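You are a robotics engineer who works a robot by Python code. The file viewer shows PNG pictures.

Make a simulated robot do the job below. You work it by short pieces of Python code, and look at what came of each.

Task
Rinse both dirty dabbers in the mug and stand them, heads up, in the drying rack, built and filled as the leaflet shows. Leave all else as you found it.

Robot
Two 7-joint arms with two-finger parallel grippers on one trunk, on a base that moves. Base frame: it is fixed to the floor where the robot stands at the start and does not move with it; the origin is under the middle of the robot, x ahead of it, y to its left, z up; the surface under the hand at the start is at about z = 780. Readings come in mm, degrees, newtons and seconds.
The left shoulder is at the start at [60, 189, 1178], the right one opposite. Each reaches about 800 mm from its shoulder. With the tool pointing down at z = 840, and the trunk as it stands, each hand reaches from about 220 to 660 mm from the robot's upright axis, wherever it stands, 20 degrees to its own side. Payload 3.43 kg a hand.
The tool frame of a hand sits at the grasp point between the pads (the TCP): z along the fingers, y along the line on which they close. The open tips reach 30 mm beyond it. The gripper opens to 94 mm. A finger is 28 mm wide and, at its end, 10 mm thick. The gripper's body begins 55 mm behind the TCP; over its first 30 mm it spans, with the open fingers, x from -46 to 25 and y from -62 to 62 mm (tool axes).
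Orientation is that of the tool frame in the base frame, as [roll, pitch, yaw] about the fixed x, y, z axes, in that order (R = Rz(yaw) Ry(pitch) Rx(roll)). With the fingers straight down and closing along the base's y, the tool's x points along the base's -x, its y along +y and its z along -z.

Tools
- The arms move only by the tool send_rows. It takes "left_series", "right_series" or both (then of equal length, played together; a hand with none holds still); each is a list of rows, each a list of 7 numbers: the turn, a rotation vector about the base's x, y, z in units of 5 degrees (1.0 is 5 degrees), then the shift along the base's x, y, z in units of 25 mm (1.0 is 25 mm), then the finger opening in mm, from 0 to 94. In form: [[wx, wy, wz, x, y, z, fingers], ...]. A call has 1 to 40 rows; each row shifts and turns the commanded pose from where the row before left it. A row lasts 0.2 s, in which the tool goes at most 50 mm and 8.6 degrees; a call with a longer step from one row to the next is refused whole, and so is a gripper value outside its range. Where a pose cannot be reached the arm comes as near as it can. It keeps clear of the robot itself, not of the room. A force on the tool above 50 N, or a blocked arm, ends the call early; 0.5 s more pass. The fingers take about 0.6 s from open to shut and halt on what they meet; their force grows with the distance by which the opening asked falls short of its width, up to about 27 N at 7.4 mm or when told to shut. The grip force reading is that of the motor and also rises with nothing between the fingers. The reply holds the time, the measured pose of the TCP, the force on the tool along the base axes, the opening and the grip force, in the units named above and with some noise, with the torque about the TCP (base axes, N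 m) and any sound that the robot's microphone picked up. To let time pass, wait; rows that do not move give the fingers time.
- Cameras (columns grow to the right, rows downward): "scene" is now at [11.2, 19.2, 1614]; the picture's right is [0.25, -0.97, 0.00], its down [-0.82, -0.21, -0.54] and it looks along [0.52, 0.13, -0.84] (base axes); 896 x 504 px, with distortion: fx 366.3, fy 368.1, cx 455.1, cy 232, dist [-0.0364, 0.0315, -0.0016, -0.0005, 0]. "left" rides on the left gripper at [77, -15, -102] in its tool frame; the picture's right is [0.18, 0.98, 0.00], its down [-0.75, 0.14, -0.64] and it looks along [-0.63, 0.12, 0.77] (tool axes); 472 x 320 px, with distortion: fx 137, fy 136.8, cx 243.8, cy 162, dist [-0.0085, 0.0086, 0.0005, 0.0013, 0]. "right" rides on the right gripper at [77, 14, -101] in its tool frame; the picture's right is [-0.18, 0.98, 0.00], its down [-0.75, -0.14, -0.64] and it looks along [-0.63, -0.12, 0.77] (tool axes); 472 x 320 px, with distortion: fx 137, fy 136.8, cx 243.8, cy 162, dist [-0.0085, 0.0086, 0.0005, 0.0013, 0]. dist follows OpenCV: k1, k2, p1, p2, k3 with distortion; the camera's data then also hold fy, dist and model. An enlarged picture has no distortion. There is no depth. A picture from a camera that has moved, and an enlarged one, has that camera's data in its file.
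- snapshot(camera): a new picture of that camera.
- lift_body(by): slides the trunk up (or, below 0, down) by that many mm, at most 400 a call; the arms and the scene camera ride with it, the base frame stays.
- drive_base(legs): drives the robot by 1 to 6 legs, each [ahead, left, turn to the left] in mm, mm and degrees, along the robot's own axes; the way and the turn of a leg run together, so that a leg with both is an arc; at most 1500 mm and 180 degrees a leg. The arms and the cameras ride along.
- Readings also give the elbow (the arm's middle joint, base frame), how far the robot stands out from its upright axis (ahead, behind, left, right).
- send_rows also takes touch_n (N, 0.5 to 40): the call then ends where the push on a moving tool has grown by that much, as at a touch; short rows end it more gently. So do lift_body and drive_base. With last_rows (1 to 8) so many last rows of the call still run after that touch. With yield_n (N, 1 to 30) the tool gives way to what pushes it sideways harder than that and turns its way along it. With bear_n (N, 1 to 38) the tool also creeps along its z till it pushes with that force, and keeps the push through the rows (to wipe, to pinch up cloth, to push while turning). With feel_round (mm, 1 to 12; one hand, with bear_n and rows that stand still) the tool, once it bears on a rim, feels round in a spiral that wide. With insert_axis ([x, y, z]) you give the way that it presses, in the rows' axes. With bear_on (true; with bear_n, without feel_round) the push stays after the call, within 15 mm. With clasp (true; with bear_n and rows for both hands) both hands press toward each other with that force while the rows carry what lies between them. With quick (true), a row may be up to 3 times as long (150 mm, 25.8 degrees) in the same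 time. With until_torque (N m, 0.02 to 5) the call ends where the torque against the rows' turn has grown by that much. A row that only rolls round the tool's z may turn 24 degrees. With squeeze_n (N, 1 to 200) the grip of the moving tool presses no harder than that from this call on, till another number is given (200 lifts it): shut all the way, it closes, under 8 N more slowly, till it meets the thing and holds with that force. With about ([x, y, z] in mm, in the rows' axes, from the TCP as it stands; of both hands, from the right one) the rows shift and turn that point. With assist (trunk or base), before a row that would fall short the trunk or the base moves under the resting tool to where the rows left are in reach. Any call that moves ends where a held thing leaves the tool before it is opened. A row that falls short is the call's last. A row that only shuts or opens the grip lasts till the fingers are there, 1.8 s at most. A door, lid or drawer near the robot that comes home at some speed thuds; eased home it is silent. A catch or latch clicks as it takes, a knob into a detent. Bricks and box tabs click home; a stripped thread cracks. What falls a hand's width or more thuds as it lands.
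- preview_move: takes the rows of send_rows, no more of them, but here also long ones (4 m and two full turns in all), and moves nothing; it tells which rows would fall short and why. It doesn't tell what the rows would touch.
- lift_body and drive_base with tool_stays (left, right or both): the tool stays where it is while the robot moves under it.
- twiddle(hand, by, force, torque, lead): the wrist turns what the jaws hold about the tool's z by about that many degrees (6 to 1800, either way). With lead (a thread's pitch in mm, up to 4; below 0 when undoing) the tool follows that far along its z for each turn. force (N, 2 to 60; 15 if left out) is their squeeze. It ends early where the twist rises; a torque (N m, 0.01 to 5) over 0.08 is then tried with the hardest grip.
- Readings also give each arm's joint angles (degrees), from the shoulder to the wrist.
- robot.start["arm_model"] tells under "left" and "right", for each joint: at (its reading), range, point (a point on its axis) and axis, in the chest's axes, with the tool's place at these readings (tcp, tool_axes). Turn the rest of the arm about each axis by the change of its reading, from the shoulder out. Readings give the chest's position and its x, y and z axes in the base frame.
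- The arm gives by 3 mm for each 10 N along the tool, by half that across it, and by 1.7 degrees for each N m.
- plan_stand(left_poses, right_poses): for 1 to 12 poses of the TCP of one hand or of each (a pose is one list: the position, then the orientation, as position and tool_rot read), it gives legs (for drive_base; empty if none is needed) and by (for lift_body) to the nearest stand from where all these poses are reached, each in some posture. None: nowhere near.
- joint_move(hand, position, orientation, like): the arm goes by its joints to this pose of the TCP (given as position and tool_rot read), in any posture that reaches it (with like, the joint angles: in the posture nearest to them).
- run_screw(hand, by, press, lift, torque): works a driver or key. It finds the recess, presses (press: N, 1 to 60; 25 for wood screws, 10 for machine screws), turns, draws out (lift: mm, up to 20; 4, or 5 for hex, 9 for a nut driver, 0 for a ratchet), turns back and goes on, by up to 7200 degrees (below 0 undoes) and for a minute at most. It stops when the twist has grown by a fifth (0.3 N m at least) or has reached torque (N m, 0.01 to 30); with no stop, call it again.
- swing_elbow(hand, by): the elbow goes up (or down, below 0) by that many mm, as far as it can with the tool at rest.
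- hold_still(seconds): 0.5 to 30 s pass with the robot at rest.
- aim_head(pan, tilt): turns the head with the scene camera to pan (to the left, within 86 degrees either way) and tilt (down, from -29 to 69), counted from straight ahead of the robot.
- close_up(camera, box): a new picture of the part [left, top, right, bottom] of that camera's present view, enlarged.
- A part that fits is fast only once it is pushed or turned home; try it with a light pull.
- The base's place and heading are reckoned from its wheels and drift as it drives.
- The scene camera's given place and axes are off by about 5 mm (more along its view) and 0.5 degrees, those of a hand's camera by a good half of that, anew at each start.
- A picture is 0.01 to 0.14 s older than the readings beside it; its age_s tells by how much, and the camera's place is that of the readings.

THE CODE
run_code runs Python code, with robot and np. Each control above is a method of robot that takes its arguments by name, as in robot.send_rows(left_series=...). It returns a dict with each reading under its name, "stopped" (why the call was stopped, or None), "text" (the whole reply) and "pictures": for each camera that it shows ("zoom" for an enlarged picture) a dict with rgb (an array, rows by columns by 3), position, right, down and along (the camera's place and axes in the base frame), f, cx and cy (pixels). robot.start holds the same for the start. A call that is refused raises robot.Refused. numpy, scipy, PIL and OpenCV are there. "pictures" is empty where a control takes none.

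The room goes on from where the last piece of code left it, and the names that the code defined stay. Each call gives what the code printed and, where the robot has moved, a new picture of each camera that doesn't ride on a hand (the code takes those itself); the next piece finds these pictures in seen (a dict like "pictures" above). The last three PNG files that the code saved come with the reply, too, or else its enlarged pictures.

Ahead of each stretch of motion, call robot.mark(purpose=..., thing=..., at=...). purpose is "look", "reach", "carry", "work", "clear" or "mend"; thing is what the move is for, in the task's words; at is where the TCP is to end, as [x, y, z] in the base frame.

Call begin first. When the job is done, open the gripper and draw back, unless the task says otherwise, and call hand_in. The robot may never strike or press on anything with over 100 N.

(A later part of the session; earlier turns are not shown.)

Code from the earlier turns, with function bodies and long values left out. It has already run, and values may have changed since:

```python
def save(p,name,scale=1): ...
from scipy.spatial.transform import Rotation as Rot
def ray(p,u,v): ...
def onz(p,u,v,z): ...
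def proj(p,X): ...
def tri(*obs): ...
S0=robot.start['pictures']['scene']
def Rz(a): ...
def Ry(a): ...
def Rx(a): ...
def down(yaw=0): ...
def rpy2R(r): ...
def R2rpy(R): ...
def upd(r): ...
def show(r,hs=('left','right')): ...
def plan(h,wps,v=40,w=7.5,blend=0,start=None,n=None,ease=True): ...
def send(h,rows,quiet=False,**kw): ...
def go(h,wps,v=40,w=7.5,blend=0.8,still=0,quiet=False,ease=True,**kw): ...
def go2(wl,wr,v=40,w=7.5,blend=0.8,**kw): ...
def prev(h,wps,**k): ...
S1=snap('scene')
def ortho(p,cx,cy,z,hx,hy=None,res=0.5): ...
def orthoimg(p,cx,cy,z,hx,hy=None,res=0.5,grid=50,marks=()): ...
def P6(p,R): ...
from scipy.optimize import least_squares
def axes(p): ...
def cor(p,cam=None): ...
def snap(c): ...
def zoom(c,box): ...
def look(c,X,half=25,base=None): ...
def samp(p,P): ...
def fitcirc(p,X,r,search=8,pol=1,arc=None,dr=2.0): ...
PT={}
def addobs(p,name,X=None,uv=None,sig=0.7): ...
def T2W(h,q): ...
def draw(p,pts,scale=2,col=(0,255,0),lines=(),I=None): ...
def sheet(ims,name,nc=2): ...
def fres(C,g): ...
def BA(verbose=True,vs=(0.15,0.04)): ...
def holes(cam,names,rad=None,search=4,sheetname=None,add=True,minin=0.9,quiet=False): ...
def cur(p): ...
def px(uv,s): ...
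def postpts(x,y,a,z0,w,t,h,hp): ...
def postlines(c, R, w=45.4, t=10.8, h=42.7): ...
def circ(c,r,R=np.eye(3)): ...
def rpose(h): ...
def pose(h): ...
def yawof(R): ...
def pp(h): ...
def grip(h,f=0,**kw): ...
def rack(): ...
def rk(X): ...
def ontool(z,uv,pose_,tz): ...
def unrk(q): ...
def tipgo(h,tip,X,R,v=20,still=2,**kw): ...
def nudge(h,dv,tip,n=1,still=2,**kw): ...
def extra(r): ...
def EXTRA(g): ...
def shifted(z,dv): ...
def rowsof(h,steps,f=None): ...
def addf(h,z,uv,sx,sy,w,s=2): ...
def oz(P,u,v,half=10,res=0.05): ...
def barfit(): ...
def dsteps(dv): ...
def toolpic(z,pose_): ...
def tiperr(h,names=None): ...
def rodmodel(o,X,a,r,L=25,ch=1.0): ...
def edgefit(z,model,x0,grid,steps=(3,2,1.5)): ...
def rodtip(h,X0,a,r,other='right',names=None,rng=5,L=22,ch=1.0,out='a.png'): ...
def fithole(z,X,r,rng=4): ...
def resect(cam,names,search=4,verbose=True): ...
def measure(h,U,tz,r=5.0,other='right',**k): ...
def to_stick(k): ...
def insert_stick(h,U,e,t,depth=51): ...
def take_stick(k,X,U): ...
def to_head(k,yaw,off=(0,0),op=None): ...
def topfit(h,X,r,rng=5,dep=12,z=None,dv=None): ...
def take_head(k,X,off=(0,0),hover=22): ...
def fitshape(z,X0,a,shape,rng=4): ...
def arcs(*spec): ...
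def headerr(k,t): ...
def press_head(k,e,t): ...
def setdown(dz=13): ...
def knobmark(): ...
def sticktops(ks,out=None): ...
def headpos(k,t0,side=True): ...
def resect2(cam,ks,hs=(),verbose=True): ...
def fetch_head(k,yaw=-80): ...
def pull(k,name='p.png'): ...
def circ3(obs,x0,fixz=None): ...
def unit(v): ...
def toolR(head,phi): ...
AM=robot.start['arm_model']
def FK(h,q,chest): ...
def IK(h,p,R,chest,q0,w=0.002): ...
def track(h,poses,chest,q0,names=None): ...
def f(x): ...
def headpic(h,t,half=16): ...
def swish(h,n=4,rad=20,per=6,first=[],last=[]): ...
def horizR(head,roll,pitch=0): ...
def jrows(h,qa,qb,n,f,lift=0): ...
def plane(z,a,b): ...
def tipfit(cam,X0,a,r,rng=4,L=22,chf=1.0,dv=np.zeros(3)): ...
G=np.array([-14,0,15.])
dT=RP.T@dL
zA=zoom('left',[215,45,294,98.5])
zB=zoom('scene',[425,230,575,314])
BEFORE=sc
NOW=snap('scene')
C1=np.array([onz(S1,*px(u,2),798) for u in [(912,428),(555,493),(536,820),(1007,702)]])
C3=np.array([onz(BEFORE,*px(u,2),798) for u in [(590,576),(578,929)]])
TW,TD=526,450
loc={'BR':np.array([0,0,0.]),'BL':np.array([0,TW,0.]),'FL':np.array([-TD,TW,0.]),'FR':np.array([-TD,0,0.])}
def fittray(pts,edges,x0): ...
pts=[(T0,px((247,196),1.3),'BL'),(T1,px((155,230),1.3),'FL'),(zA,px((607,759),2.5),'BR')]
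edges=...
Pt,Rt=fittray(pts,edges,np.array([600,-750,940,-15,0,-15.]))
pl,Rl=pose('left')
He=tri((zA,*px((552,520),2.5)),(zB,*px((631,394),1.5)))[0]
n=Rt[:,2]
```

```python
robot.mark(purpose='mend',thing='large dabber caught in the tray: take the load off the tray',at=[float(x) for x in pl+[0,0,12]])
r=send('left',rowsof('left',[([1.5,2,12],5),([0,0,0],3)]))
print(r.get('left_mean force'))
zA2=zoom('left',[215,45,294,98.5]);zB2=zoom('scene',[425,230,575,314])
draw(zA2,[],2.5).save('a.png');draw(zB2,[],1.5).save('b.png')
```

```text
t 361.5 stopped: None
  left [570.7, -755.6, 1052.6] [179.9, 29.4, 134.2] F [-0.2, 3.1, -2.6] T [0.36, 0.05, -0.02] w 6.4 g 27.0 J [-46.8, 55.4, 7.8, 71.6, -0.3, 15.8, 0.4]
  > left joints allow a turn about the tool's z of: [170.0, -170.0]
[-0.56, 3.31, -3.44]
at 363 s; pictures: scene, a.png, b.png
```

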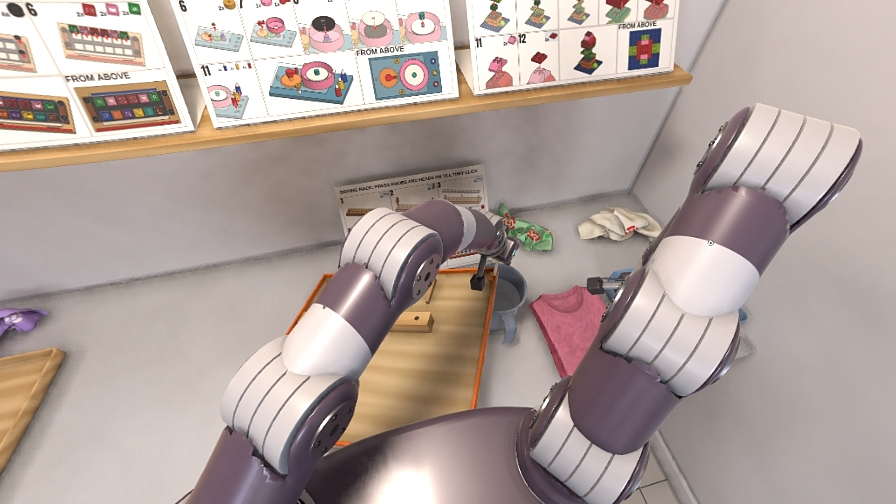

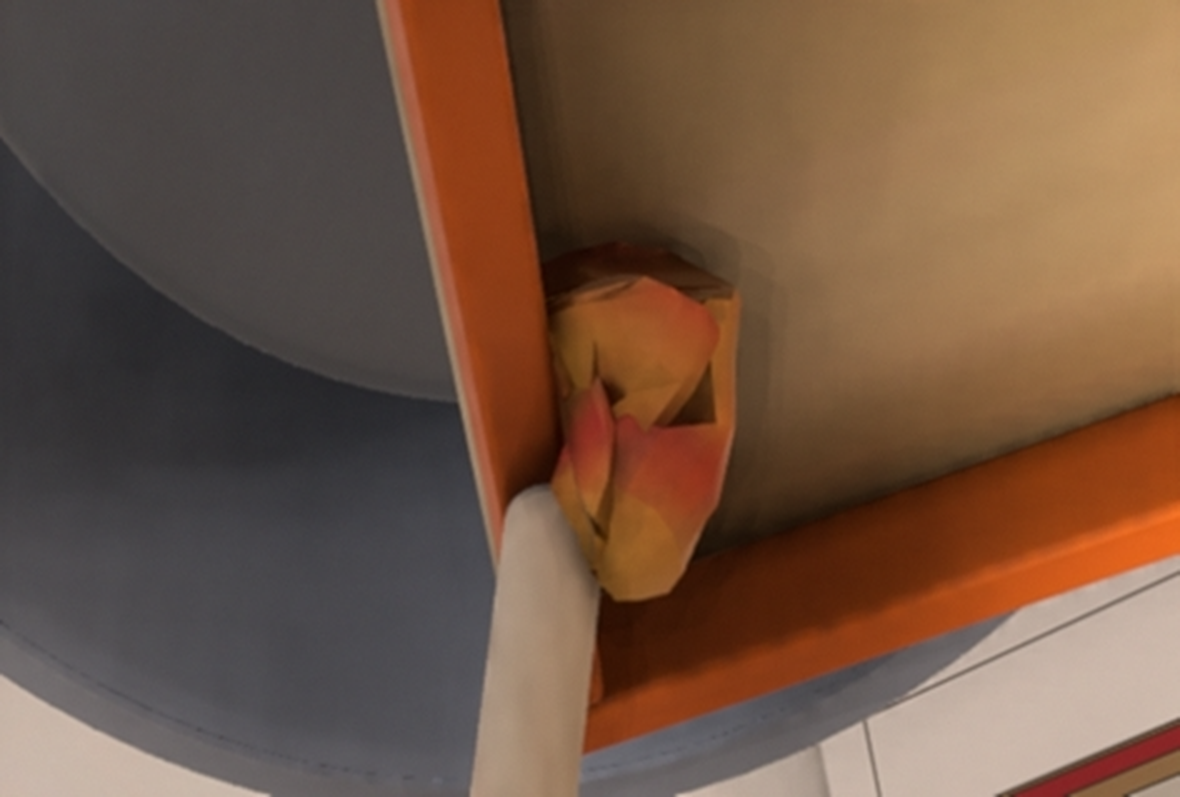

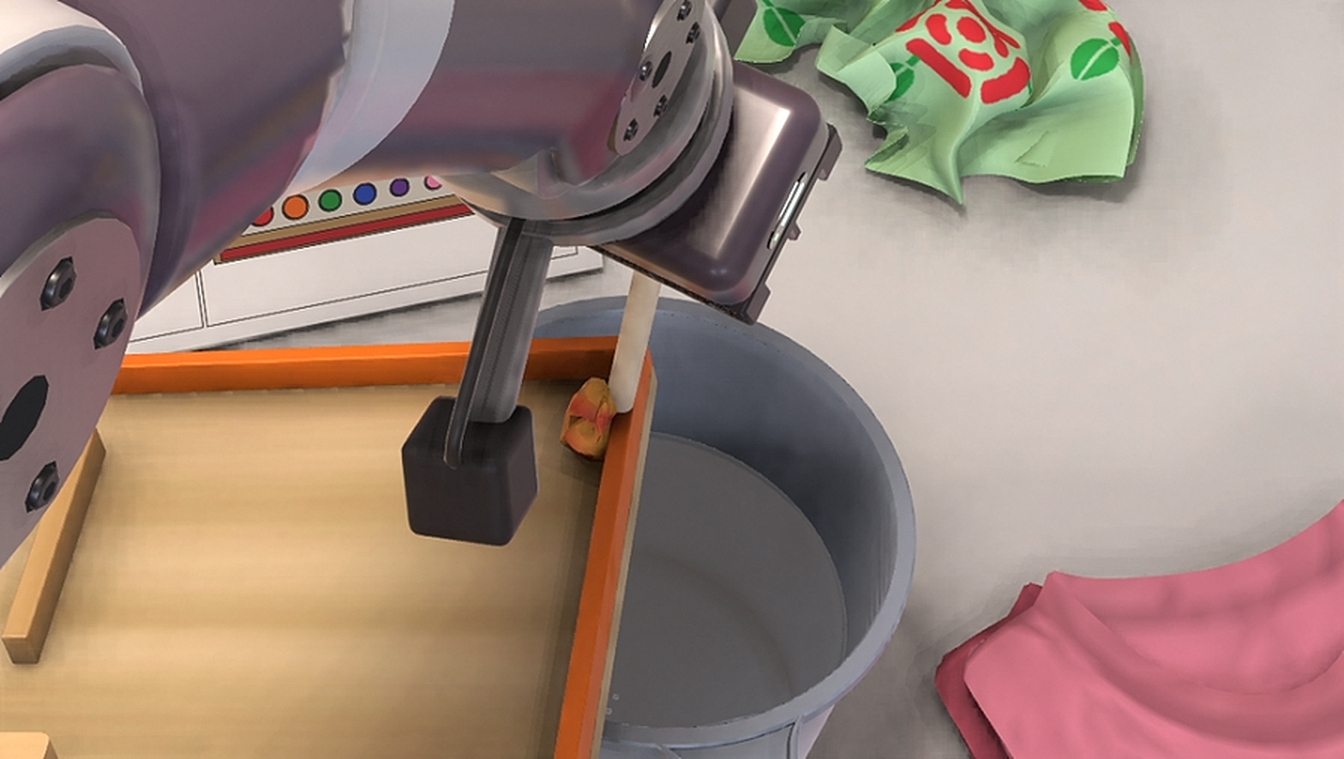

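```python
T0=zoom('scene',[290,245,440,329]);T1=zoom('scene',[200,390,380,491]);T2=zoom('scene',[430,330,580,414])
sheet([draw(T0,[],1),draw(T1,[],1),draw(T2,[],1),draw(zoom('left',[150,0,472,218]),[],1.8)],'a.png')
qR=np.array(r['right_joint angles']);qL=np.array(r['left_joint angles']);ch=np.array(r['chest position'])
rng=np.random.default_rng(0);rg=np.array(AM['right']['range'])
for roll,pitch in((0,15),(0,22),(180,25),(90,20)):
    Rq=horizR(65,roll,pitch);tip=np.array([571,-753,968.])+[0,0,13];tcp=tip-Rq[:,2]*30;sol=[]
    for k in range(25):
        q,e=IK('right',tcp,Rq,ch,rng.uniform(rg[:,0]*.8,rg[:,1]*.8))
        if e<.5 and not any(abs(q-s).max()<25 for s in sol): sol.append(q)
    print(roll,pitch,tcp)
    for s in sol: print('   ',np.round(s),np.array(FK('right',s,ch)[2])[3])
```

```text
0 15 [ 558.8 -779.3  988.8]
    [  38.   61.   39.   60. -108.  -80. -160.] [ 376.6 -881.7 1284.1]
    [  38.   76.    5.   85. -106.  -78. -166.] [ 398.  -898.5 1296.3]
    [  38.   52.   75.   19. -109.  -85. -146.] [ 331.4 -846.  1244.2]
0 22 [ 559.2 -778.2  992.2]
    [  37.   45.   86.    8. -113.  -81. -140.] [ 316.7 -828.7 1251.2]
    [  37.   46.   65.   40. -111.  -76. -151.] [ 349.6 -853.5 1288.5]
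    [  37.   59.   30.   72. -108.  -73. -161.] [ 385.4 -880.6 1315.4]
180 25 [ 559.5 -777.6  993.7]
    [  36.   51.   44.   63. -110.  -71.   23.] [ 373.5 -867.5 1318.3]
    [  36.   69.    6.   91. -107.  -69.   15.] [ 399.4 -886.5 1333.6]
    [  36.   41.   85.   14. -115.  -78.   40.] [ 320.2 -828.3 1266.4]
90 20 [ 559.1 -778.5  991.3]
    [  37.   74.    1.   90. -107.  -73.  104.] [ 399.9 -894.2 1316. ]
    [  37.   53.   49.   55. -109.  -76.  113.] [ 367.9 -869.7 1296.6]
at 366 s; pictures: a.png
```

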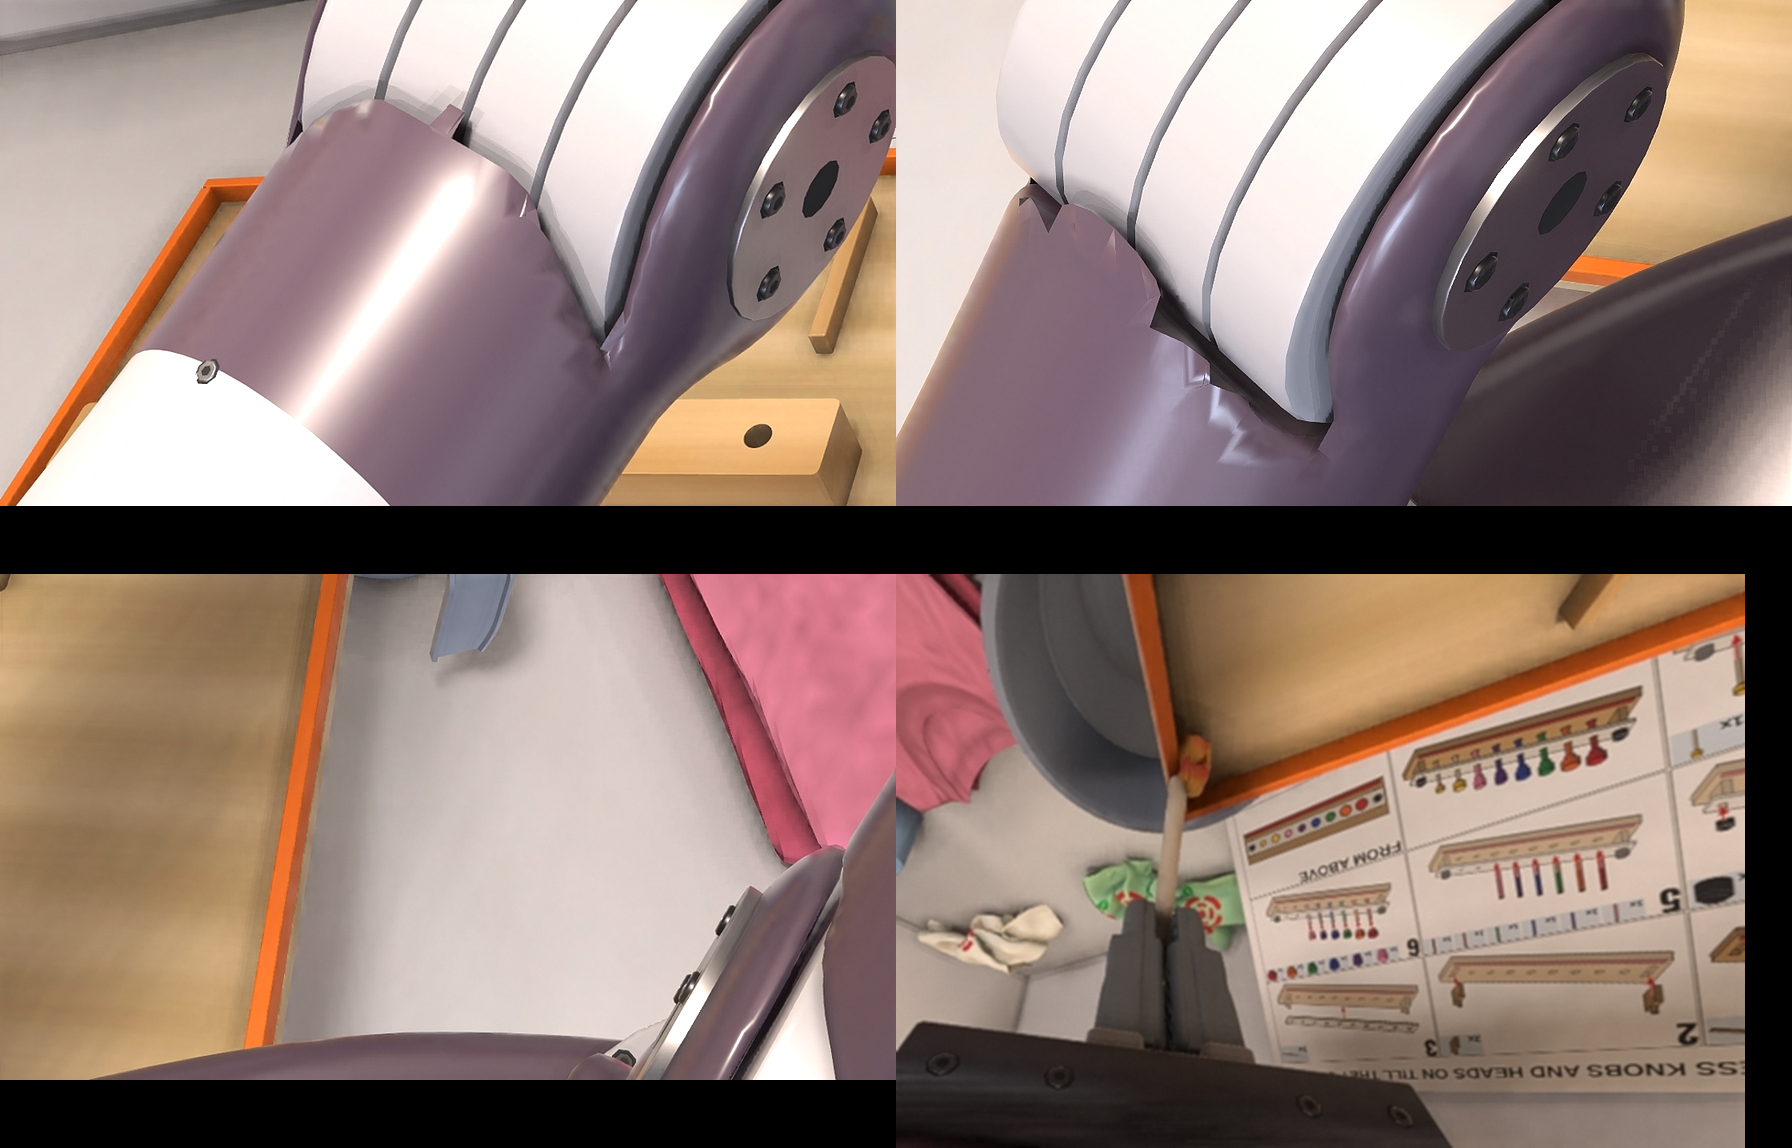

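```python
RQ=horizR(65,180,17);pre=np.array([513,-878,988.])
qp,e=IK('right',pre,RQ,ch,np.array([45,55,25,75,-110,-85,20.]));print(qp,e)
for a in np.linspace(0,1,11):
    P,Q,J=FK('right',qR+(qp-qR)*a,ch);print(round(a,1),P,'tip',P+Q@[0,0,30],'cam',P+Q@[77,14,-101],'wrist',np.array(J)[5])
```

```text
[  51.5   70.7   21.7   63.  -120.9  -84.9   22. ] 3.542419396042153e-05
0.0 [ 337.3 -945.7 1060.4] tip [ 337.5 -945.7 1030.4] cam [ 365.  -872.7 1161.6] wrist [ 336.5 -945.9 1265.4]
0.1 [ 372.7 -998.1 1047.5] tip [  375.8 -1003.   1018. ] cam [ 371.6 -904.7 1134.7] wrist [ 351.5 -964.4 1248.6]
0.2 [  416.8 -1037.   1039.6] tip [  424.3 -1045.1  1011.7] cam [ 382.5 -935.6 1109.5] wrist [ 365.3 -981.5 1230.1]
0.3 [  464.7 -1058.9  1035.1] tip [  477.4 -1068.   1009.5] cam [ 397.3 -963.1 1086. ] wrist [ 378.1 -997.  1210.3]
0.4 [  510.7 -1062.6  1032. ] tip [  528.4 -1070.2  1009. ] cam [ 414.5 -984.9 1064. ] wrist [  389.6 -1010.8  1189.2]
0.5 [  548.9 -1049.1  1028.7] tip [  570.7 -1052.9  1008.5] cam [ 432.  -999.5 1043. ] wrist [  399.9 -1022.9  1167. ]
0.6 [  574.5 -1021.6  1023.8] tip [  598.7 -1019.9  1006.2] cam [  447.6 -1006.6  1022.6] wrist [  408.8 -1033.1  1144. ]
0.7 [ 583.9 -985.  1016.8] tip [ 608.5 -976.8 1001.7] cam [  458.8 -1006.5  1002.5] wrist [  416.3 -1041.6  1120.4]
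0.8 [ 575.9 -945.1 1007.8] tip [ 598.4 -930.1  994.9] cam [  463.6 -1000.6   982.5] wrist [  422.4 -1048.2  1096.4]
0.9 [ 551.3 -907.8  997.8] tip [ 569.5 -886.6  986.9] cam [ 460.8 -991.   962.8] wrist [  427.  -1052.9  1072.2]
1.0 [ 513. -878.  988.] tip [ 525.1 -852.   979.2] cam [ 450.  -980.   943.9] wrist [  430.2 -1055.7  1048. ]
at 366 s; pictures: none, as the robot has not moved
```

```python
robot.mark(purpose='mend',thing='tray rim beside the caught dabber (to hold it down)',at=[559.,-779.,985.])
r=upd(robot.joint_move(hand='right',position=[float(x) for x in pre],orientation=[float(x) for x in R2rpy(RQ)],like=[float(x) for x in qp]));show(r)
draw(snap('right'),[],3).rotate(180).save('a.png')
zU=look('right',[568,-756,950],35);draw(zU,[],2.5).rotate(180).save('b.png')
zV=look('right',[420,-470,850],130);draw(zV,[],2.5).rotate(180).save('c.png')
```

```text
t 369.0 stopped: None
  left [571.0, -755.4, 1053.6] [179.9, 29.5, 134.4] F [-0.3, 3.7, -2.2] T [0.25, 0.0, -0.02] w 7.0 g 26.8 J [-46.7, 56.7, 3.4, 74.8, -0.3, 15.3, 0.4]
  right [514.4, -878.1, 988.0] [179.3, 73.0, -116.0] F [-0.2, -0.2, -0.1] T [-0.02, 0.03, 0.02] w 34.0 g 0.1 J [53.3, 69.6, 21.4, 64.7, -121.4, -84.9, 21.6]
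at 372 s; pictures: scene, a.png, b.png, c.png
```

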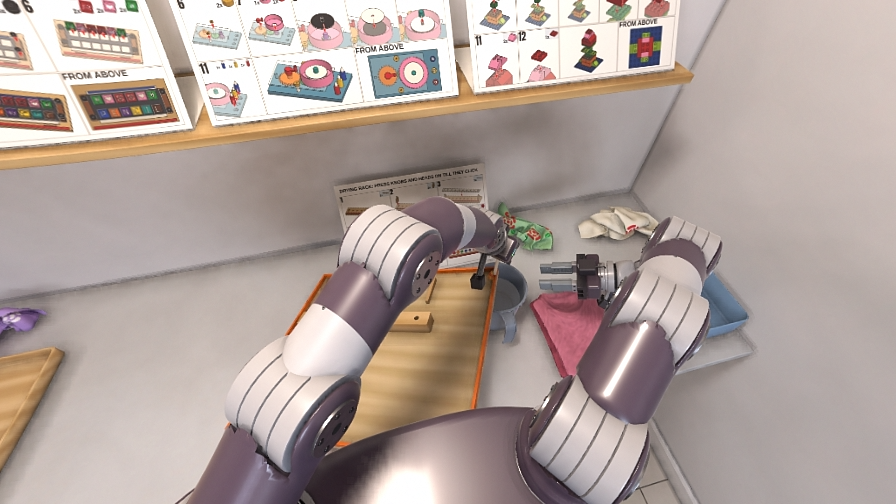

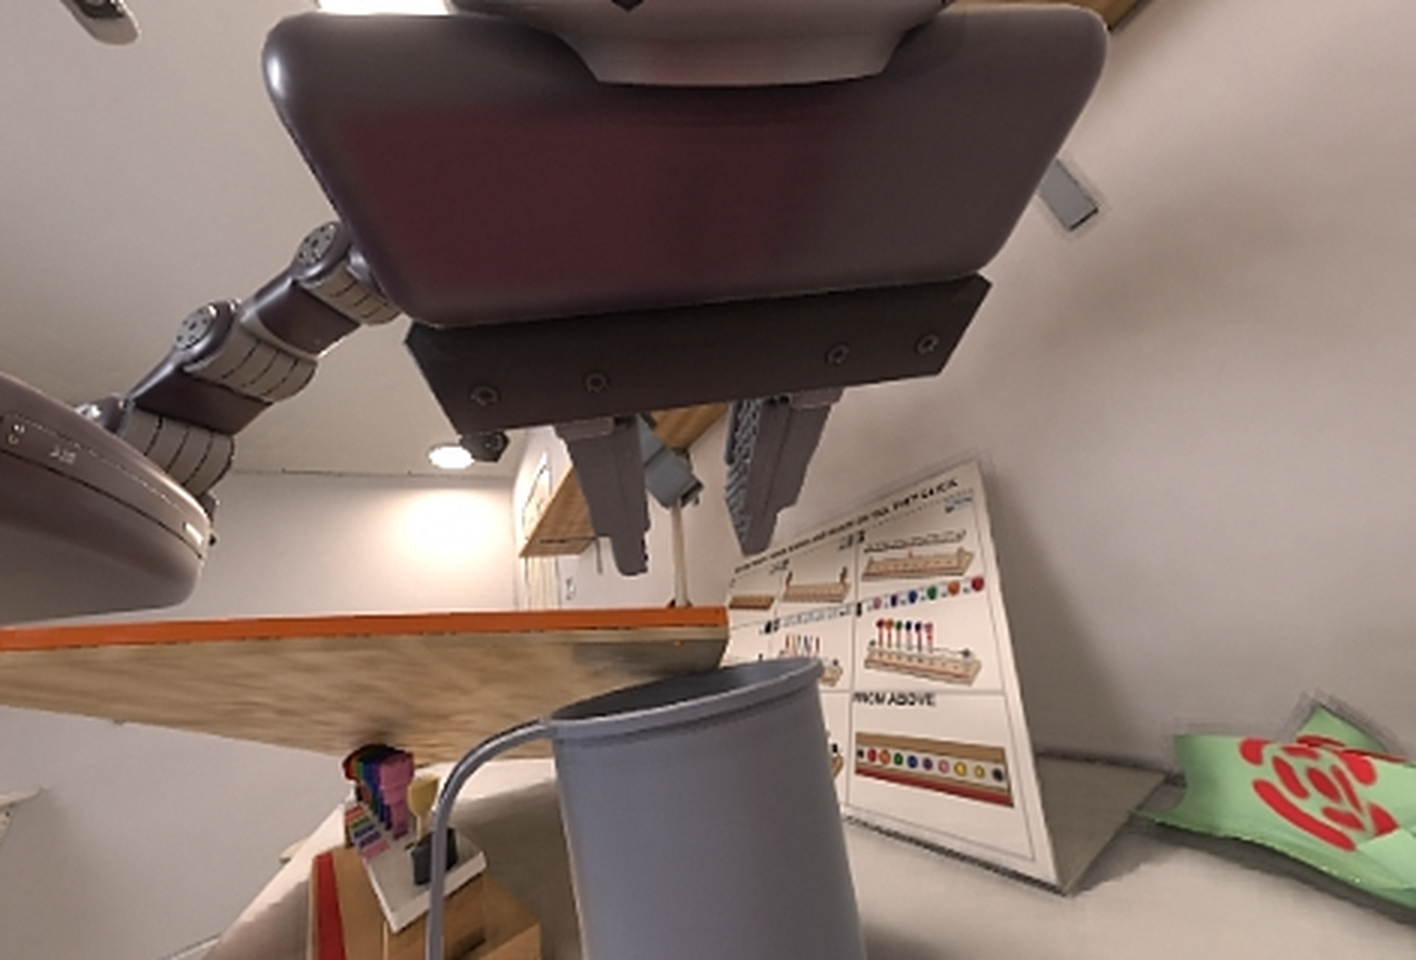

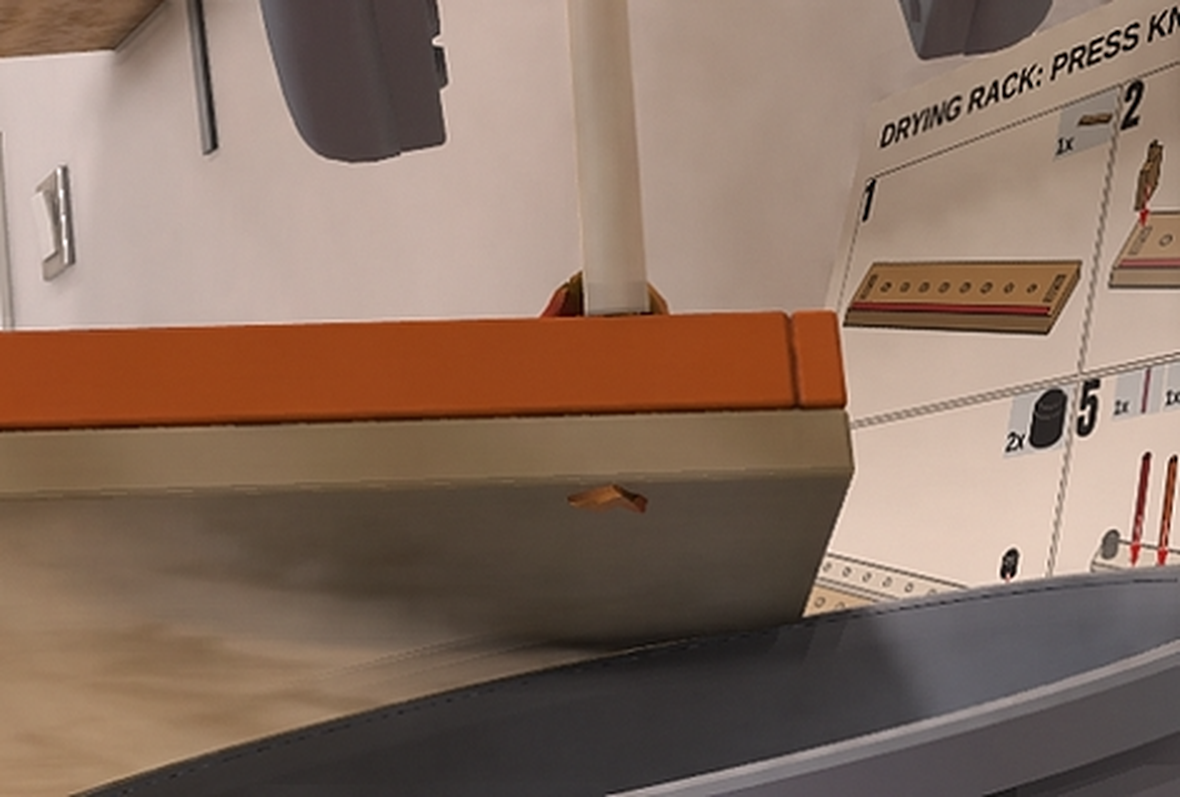

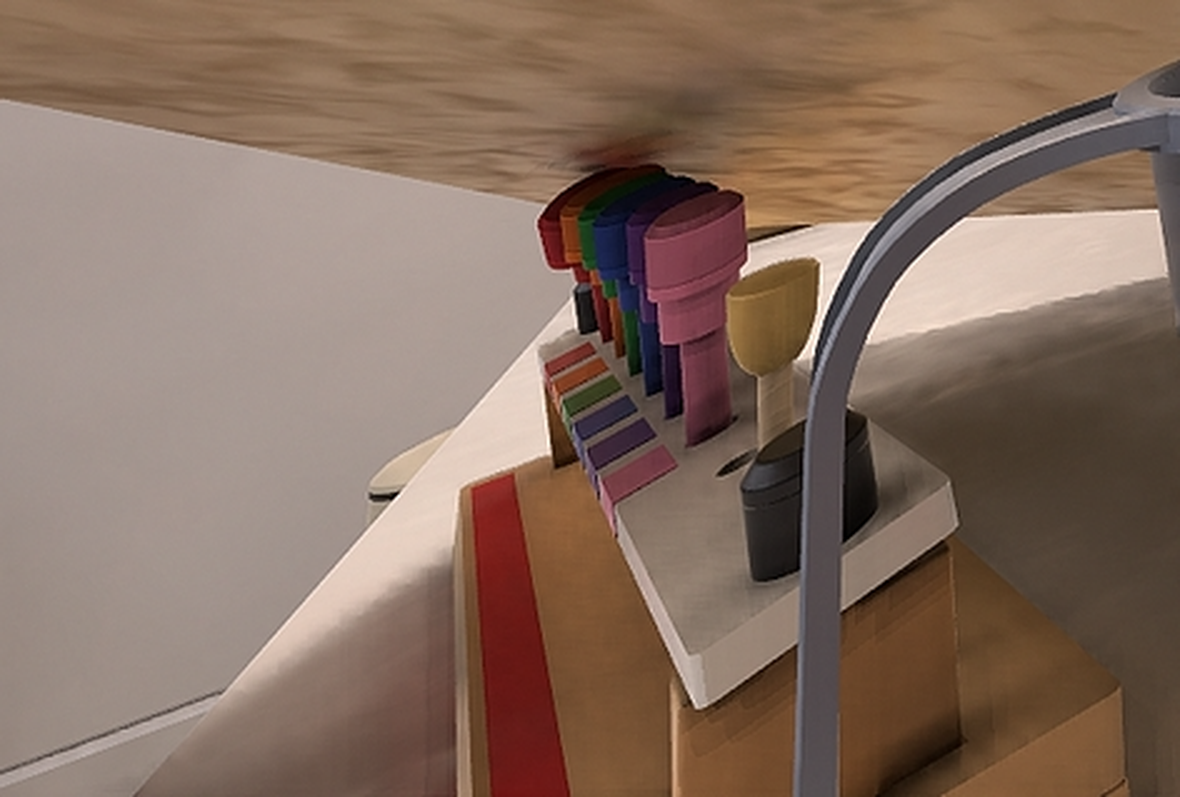

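```python
def rp(z,uv,s):
    H,W=z['rgb'].shape[:2];return px((int(W*s)-1-uv[0],int(H*s)-1-uv[1]),s)
zA3=zoom('left',[215,45,294,98.5]);zB3=zoom('scene',[425,230,575,314])
pts=[(T0,(206,180),'BL'),(zU,rp(zU,(836,312),2.5),'BR'),(zB2,px((647,337),1.5),'BR')]
edges=[(T1,(704,273),'FL','FR'),(T2,(272,470),'BR','FR'),(T2,(337,2),'BR','FR'),(zB2,px((150,353),1.5),'BR','BL'),(zA2,px((1170,560),2.5),'BR','BL'),(zA2,px((390,5),2.5),'BR','FR'),(zU,rp(zU,(5,332),2.5),'BR','FR')]
Pt,Rt=fittray(pts,edges,np.array([600,-770,950,-15,8,-25.]))
def ontray(z,uv,Pt,Rt,axis,val):
    o,d=ray(z,*uv);o=Rt.T@(o-Pt);d=Rt.T@d;return o+d*(val-o[axis])/d[axis]
print('handle',ontray(zU,rp(zU,(615,312),2.5),Pt,Rt,1,5),'under',ontray(zU,rp(zU,(608,499),2.5),Pt,Rt,2,-17.5),'corner',ontray(zU,rp(zU,(836,312),2.5),Pt,Rt,1,0),ontray(zU,rp(zU,(853,468),2.5),Pt,Rt,1,0),ontray(zU,rp(zU,(792,312),2.5),Pt,Rt,1,0))
pl,Rl=pose('left');print('left tcp in tray',Rt.T@(pl-Pt),Rt.T@Rl)
draw(zA3,[Pt],2.5).save('a.png');draw(zB3,[Pt],1.5).save('b.png')
```

```text
pose [ 594.3 -770.4  953.   -17.1   10.1  -25.5] res 1.6611368676176383 {'BR': array([ 594.3, -770.4,  953. ]), 'BL': array([ 786.6, -305.1,  800.8]), 'FL': array([ 386.8, -114.1,  879.6]), 'FR': array([ 194.5, -579.5, 1031.8])}
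handle [-27.6   5.    2.9] under [-28.7  10.9 -17.5] corner [-1.   0.   0.7] [ -0.7   0.  -17.7] [-6.4  0.   0.8]
left tcp in tray [-43.7 -25.4  91.6] [[-0.7  0.3  0.6]
 [ 0.5  0.9  0.1]
 [-0.5  0.3 -0.8]]
at 372 s; pictures: a.png, b.png
```

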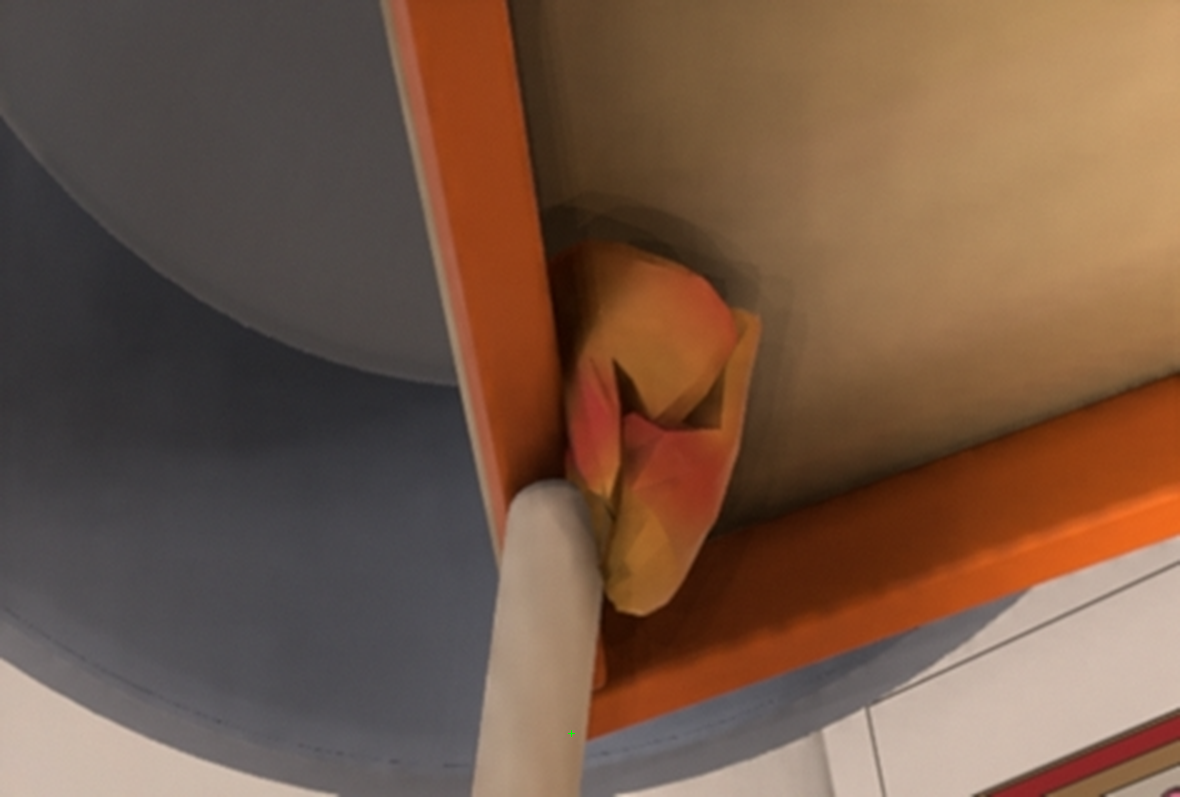

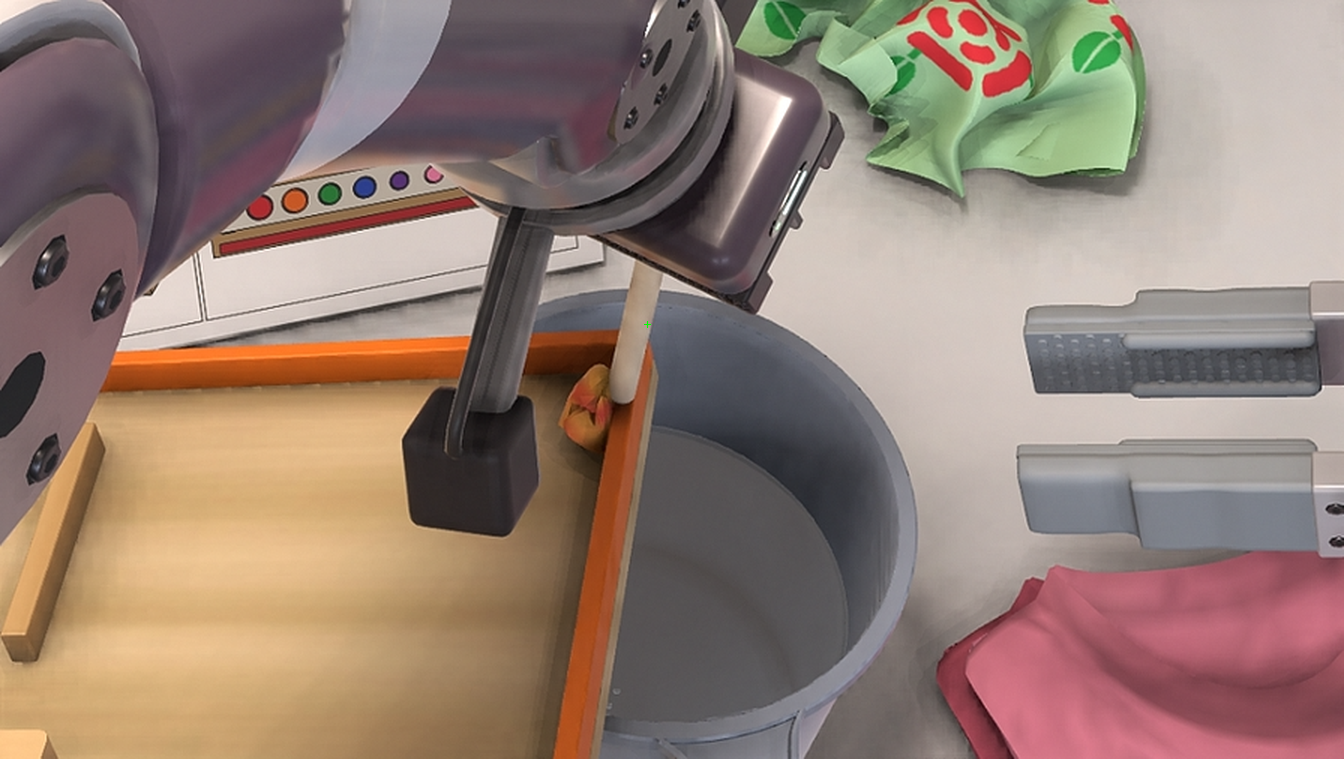

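```python
a5=np.radians(5);zt=np.array([0,np.cos(a5),-np.sin(a5)]);xt=np.array([0,-np.sin(a5),-np.cos(a5)])
RC=Rt@np.stack([xt,np.cross(zt,xt),zt],1)
tipc=np.array([-28.5,7,0])-xt*14
gC=Pt+Rt@(tipc-zt*30);hC=gC+Rt[:,2]*7
print(gC,RC)
wp=[(hC-RC[:,2]*45+[0,0,2],RC,32),(hC,RC,32)]
t=robot.preview_move(right_series=plan('right',wp,18,5,.8))['text'];print(t)
if 'every row' in t:
    r=go('right',wp,v=18,w=5,still=1);show(r,('left',))
    zU2=look('right',[568,-756,955],35);draw(zU2,[Pt],2.5).rotate(180).save('a.png')
    draw(zoom('left',[195,35,294,102]),[Pt],2.5).save('b.png');draw(zoom('scene',[425,230,575,314]),[Pt],1.5).save('c.png')
```

```text
[ 565.7 -774.3  979.8] [[-0.3 -0.9  0.3]
 [-0.3  0.4  0.9]
 [-0.9  0.2 -0.4]]
every row is in reach
t 374.4 stopped: None
  right [565.9, -773.2, 986.6] [154.8, 65.9, -138.8] F [0.0, 0.0, 0.2] T [0.04, -0.03, 0.01] w 31.9 g 0.1 J [37.2, 62.9, 24.8, 73.1, -111.0, -74.2, 29.9]
  > right joints allow a turn about the tool's z of: [140.0, -210.0]
t 374.4 stopped: None
  left [571.5, -755.9, 1053.6] [-179.9, 29.5, 134.5] F [-0.6, 1.6, -3.4] T [0.21, 0.01, 0.02] w 6.6 g 27.1 J [-46.8, 56.8, 3.4, 74.7, -0.3, 15.4, 0.5]
  > right joints allow a turn about the tool's z of: [140.0, -210.0]
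at 377 s; pictures: scene, a.png, b.png, c.png
```

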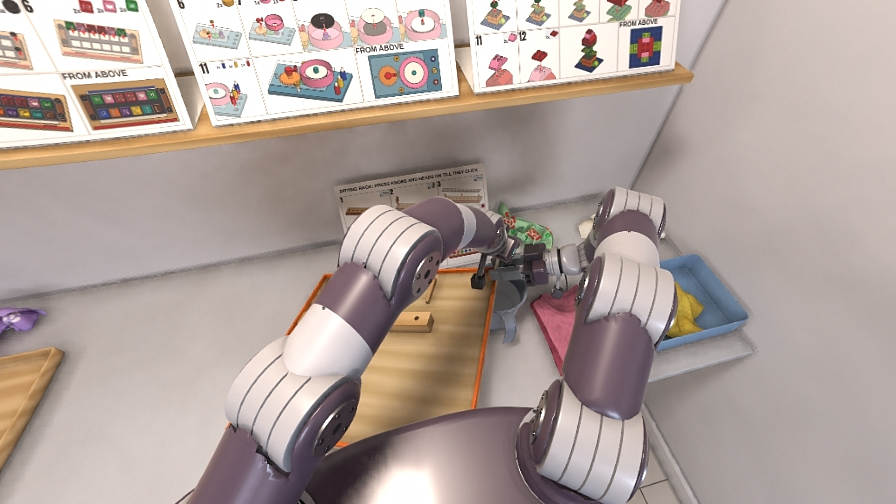

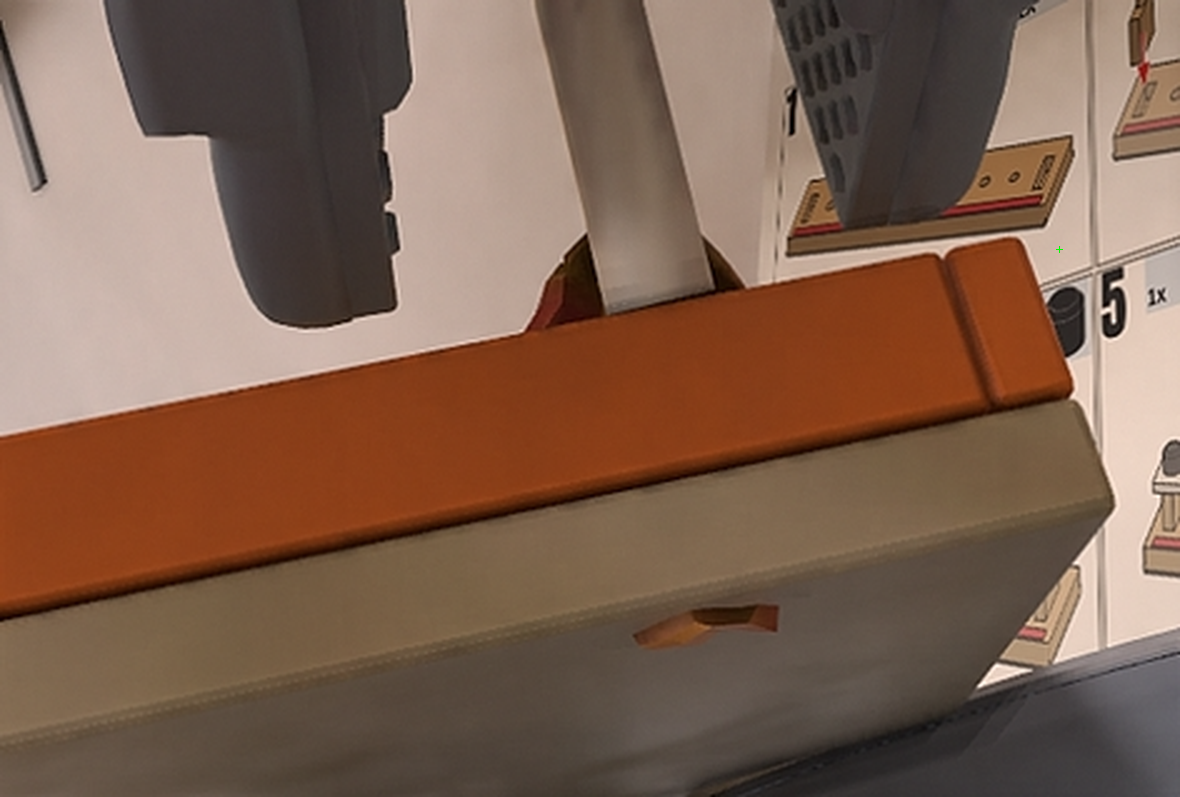

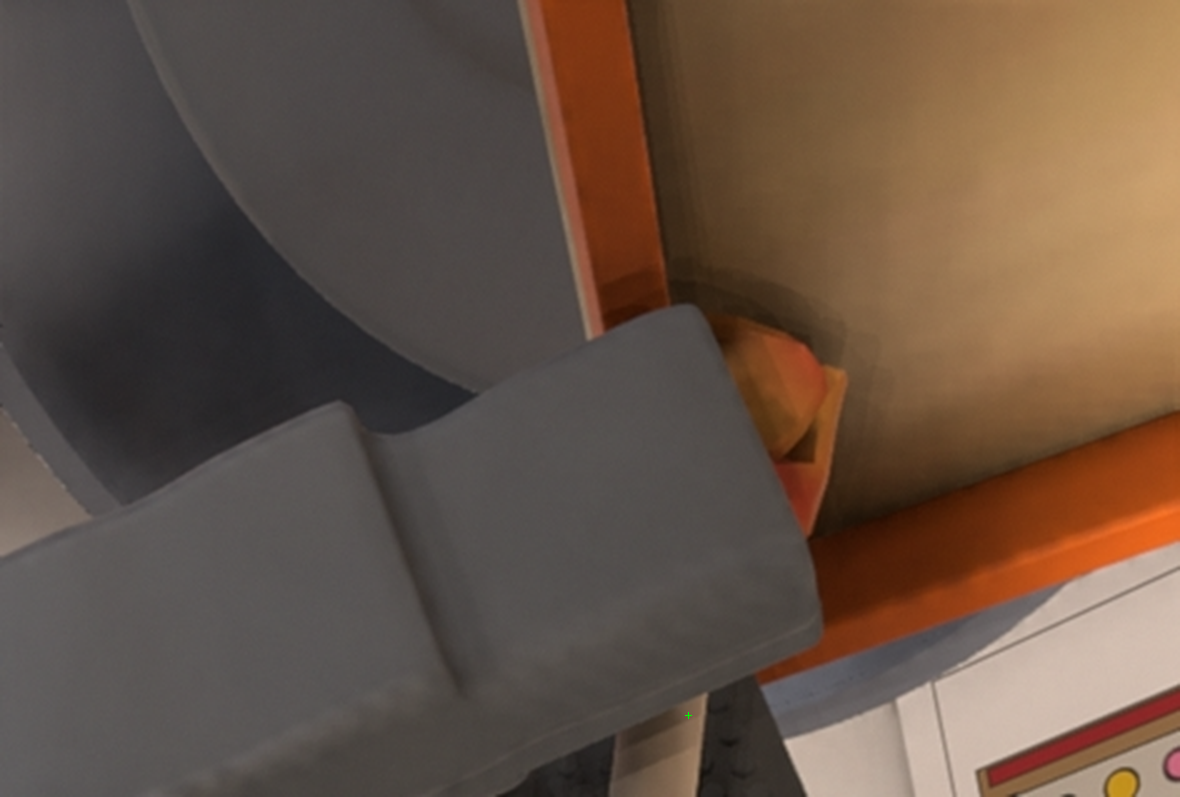

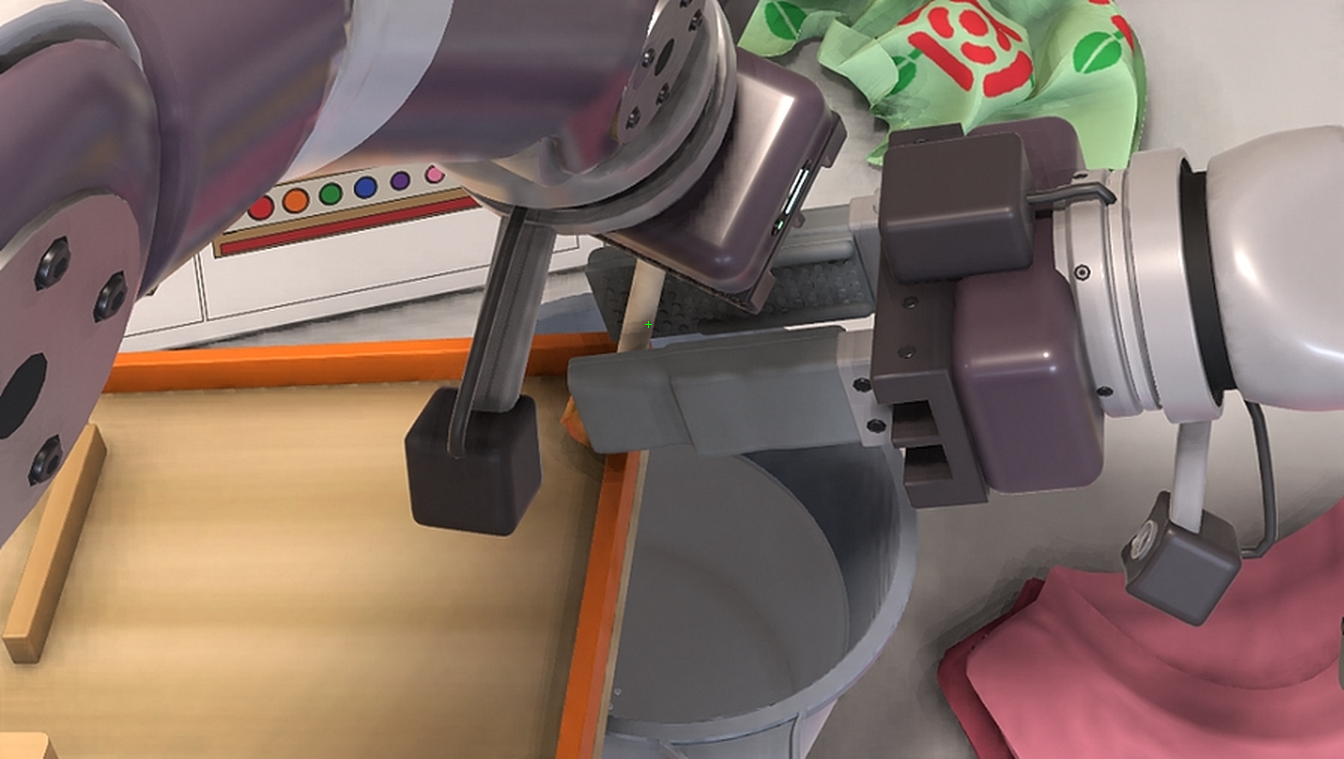

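```python
n=Rt[:,2]
robot.mark(purpose='mend',thing='hold the tray rim down',at=[float(x) for x in gC])
r=send('right',rowsof('right',[(-n*10,6)]),touch_n=2);show(r,('left',))
pl,Rl=pose('left')
robot.mark(purpose='mend',thing='draw the large dabber out of the tray floor',at=[float(x) for x in pl+n*25])
r=send('left',rowsof('left',[(n*25,12)]),touch_n=15);show(r,('right',))
zU2=look('right',[568,-756,955],35);draw(zU2,[Pt],2.5).rotate(180).save('a.png')
draw(zoom('left',[195,35,294,102]),[Pt],2.5).save('b.png');draw(zoom('scene',[425,230,575,314]),[Pt],1.5).save('c.png')
```

```text
t 379.4 stopped: stopped in row 6 (right hand): the force on the tool changed by as much as was asked; the commanded pose now lies on the row's line, as far along as the tool got
  right [564.7, -775.2, 981.5] [154.7, 65.9, -138.6] F [0.2, 0.6, 1.1] T [0.02, 0.02, 0.04] w 31.9 g 0.1 J [37.5, 63.8, 24.8, 72.6, -111.2, -74.2, 29.6]
  > right joints allow a turn about the tool's z of: [140.0, -210.0]
  > stopped in row 6 (right hand): the force on the tool changed by as much as was asked; the commanded pose now lies on the row's line, as far along as the tool got
t 379.4 stopped: stopped in row 6 (right hand): the force on the tool changed by as much as was asked; the commanded pose now lies on the row's line, as far along as the tool got
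  left [571.5, -755.5, 1053.6] [-179.9, 29.7, 134.4] F [-1.2, 0.4, -2.8] T [0.17, 0.01, -0.01] w 6.6 g 27.1 J [-46.7, 56.6, 3.5, 75.0, 0.2, 15.1, 0.0]
  > right joints allow a turn about the tool's z of: [140.0, -210.0]
  > stopped in row 6 (right hand): the force on the tool changed by as much as was asked; the commanded pose now lies on the row's line, as far along as the tool got
t 383.0 stopped: None
  left [574.9, -751.7, 1076.6] [-179.5, 29.8, 134.7] F [-2.0, 1.2, -5.0] T [-0.08, 0.05, -0.01] w 6.6 g 26.7 J [-45.8, 54.6, 2.7, 75.1, 2.4, 17.6, -2.8]
  > left joints allow a turn about the tool's z of: [170.0, -170.0]
t 383.0 stopped: None
  right [564.4, -774.0, 987.2] [155.4, 67.0, -137.8] F [1.8, 2.9, 17.9] T [0.34, -0.42, 0.03] w 31.6 g 0.1 J [37.6, 63.7, 24.6, 72.3, -111.0, -75.2, 29.2]
  > left joints allow a turn about the tool's z of: [170.0, -170.0]
at 386 s; pictures: scene, a.png, b.png, c.png
```

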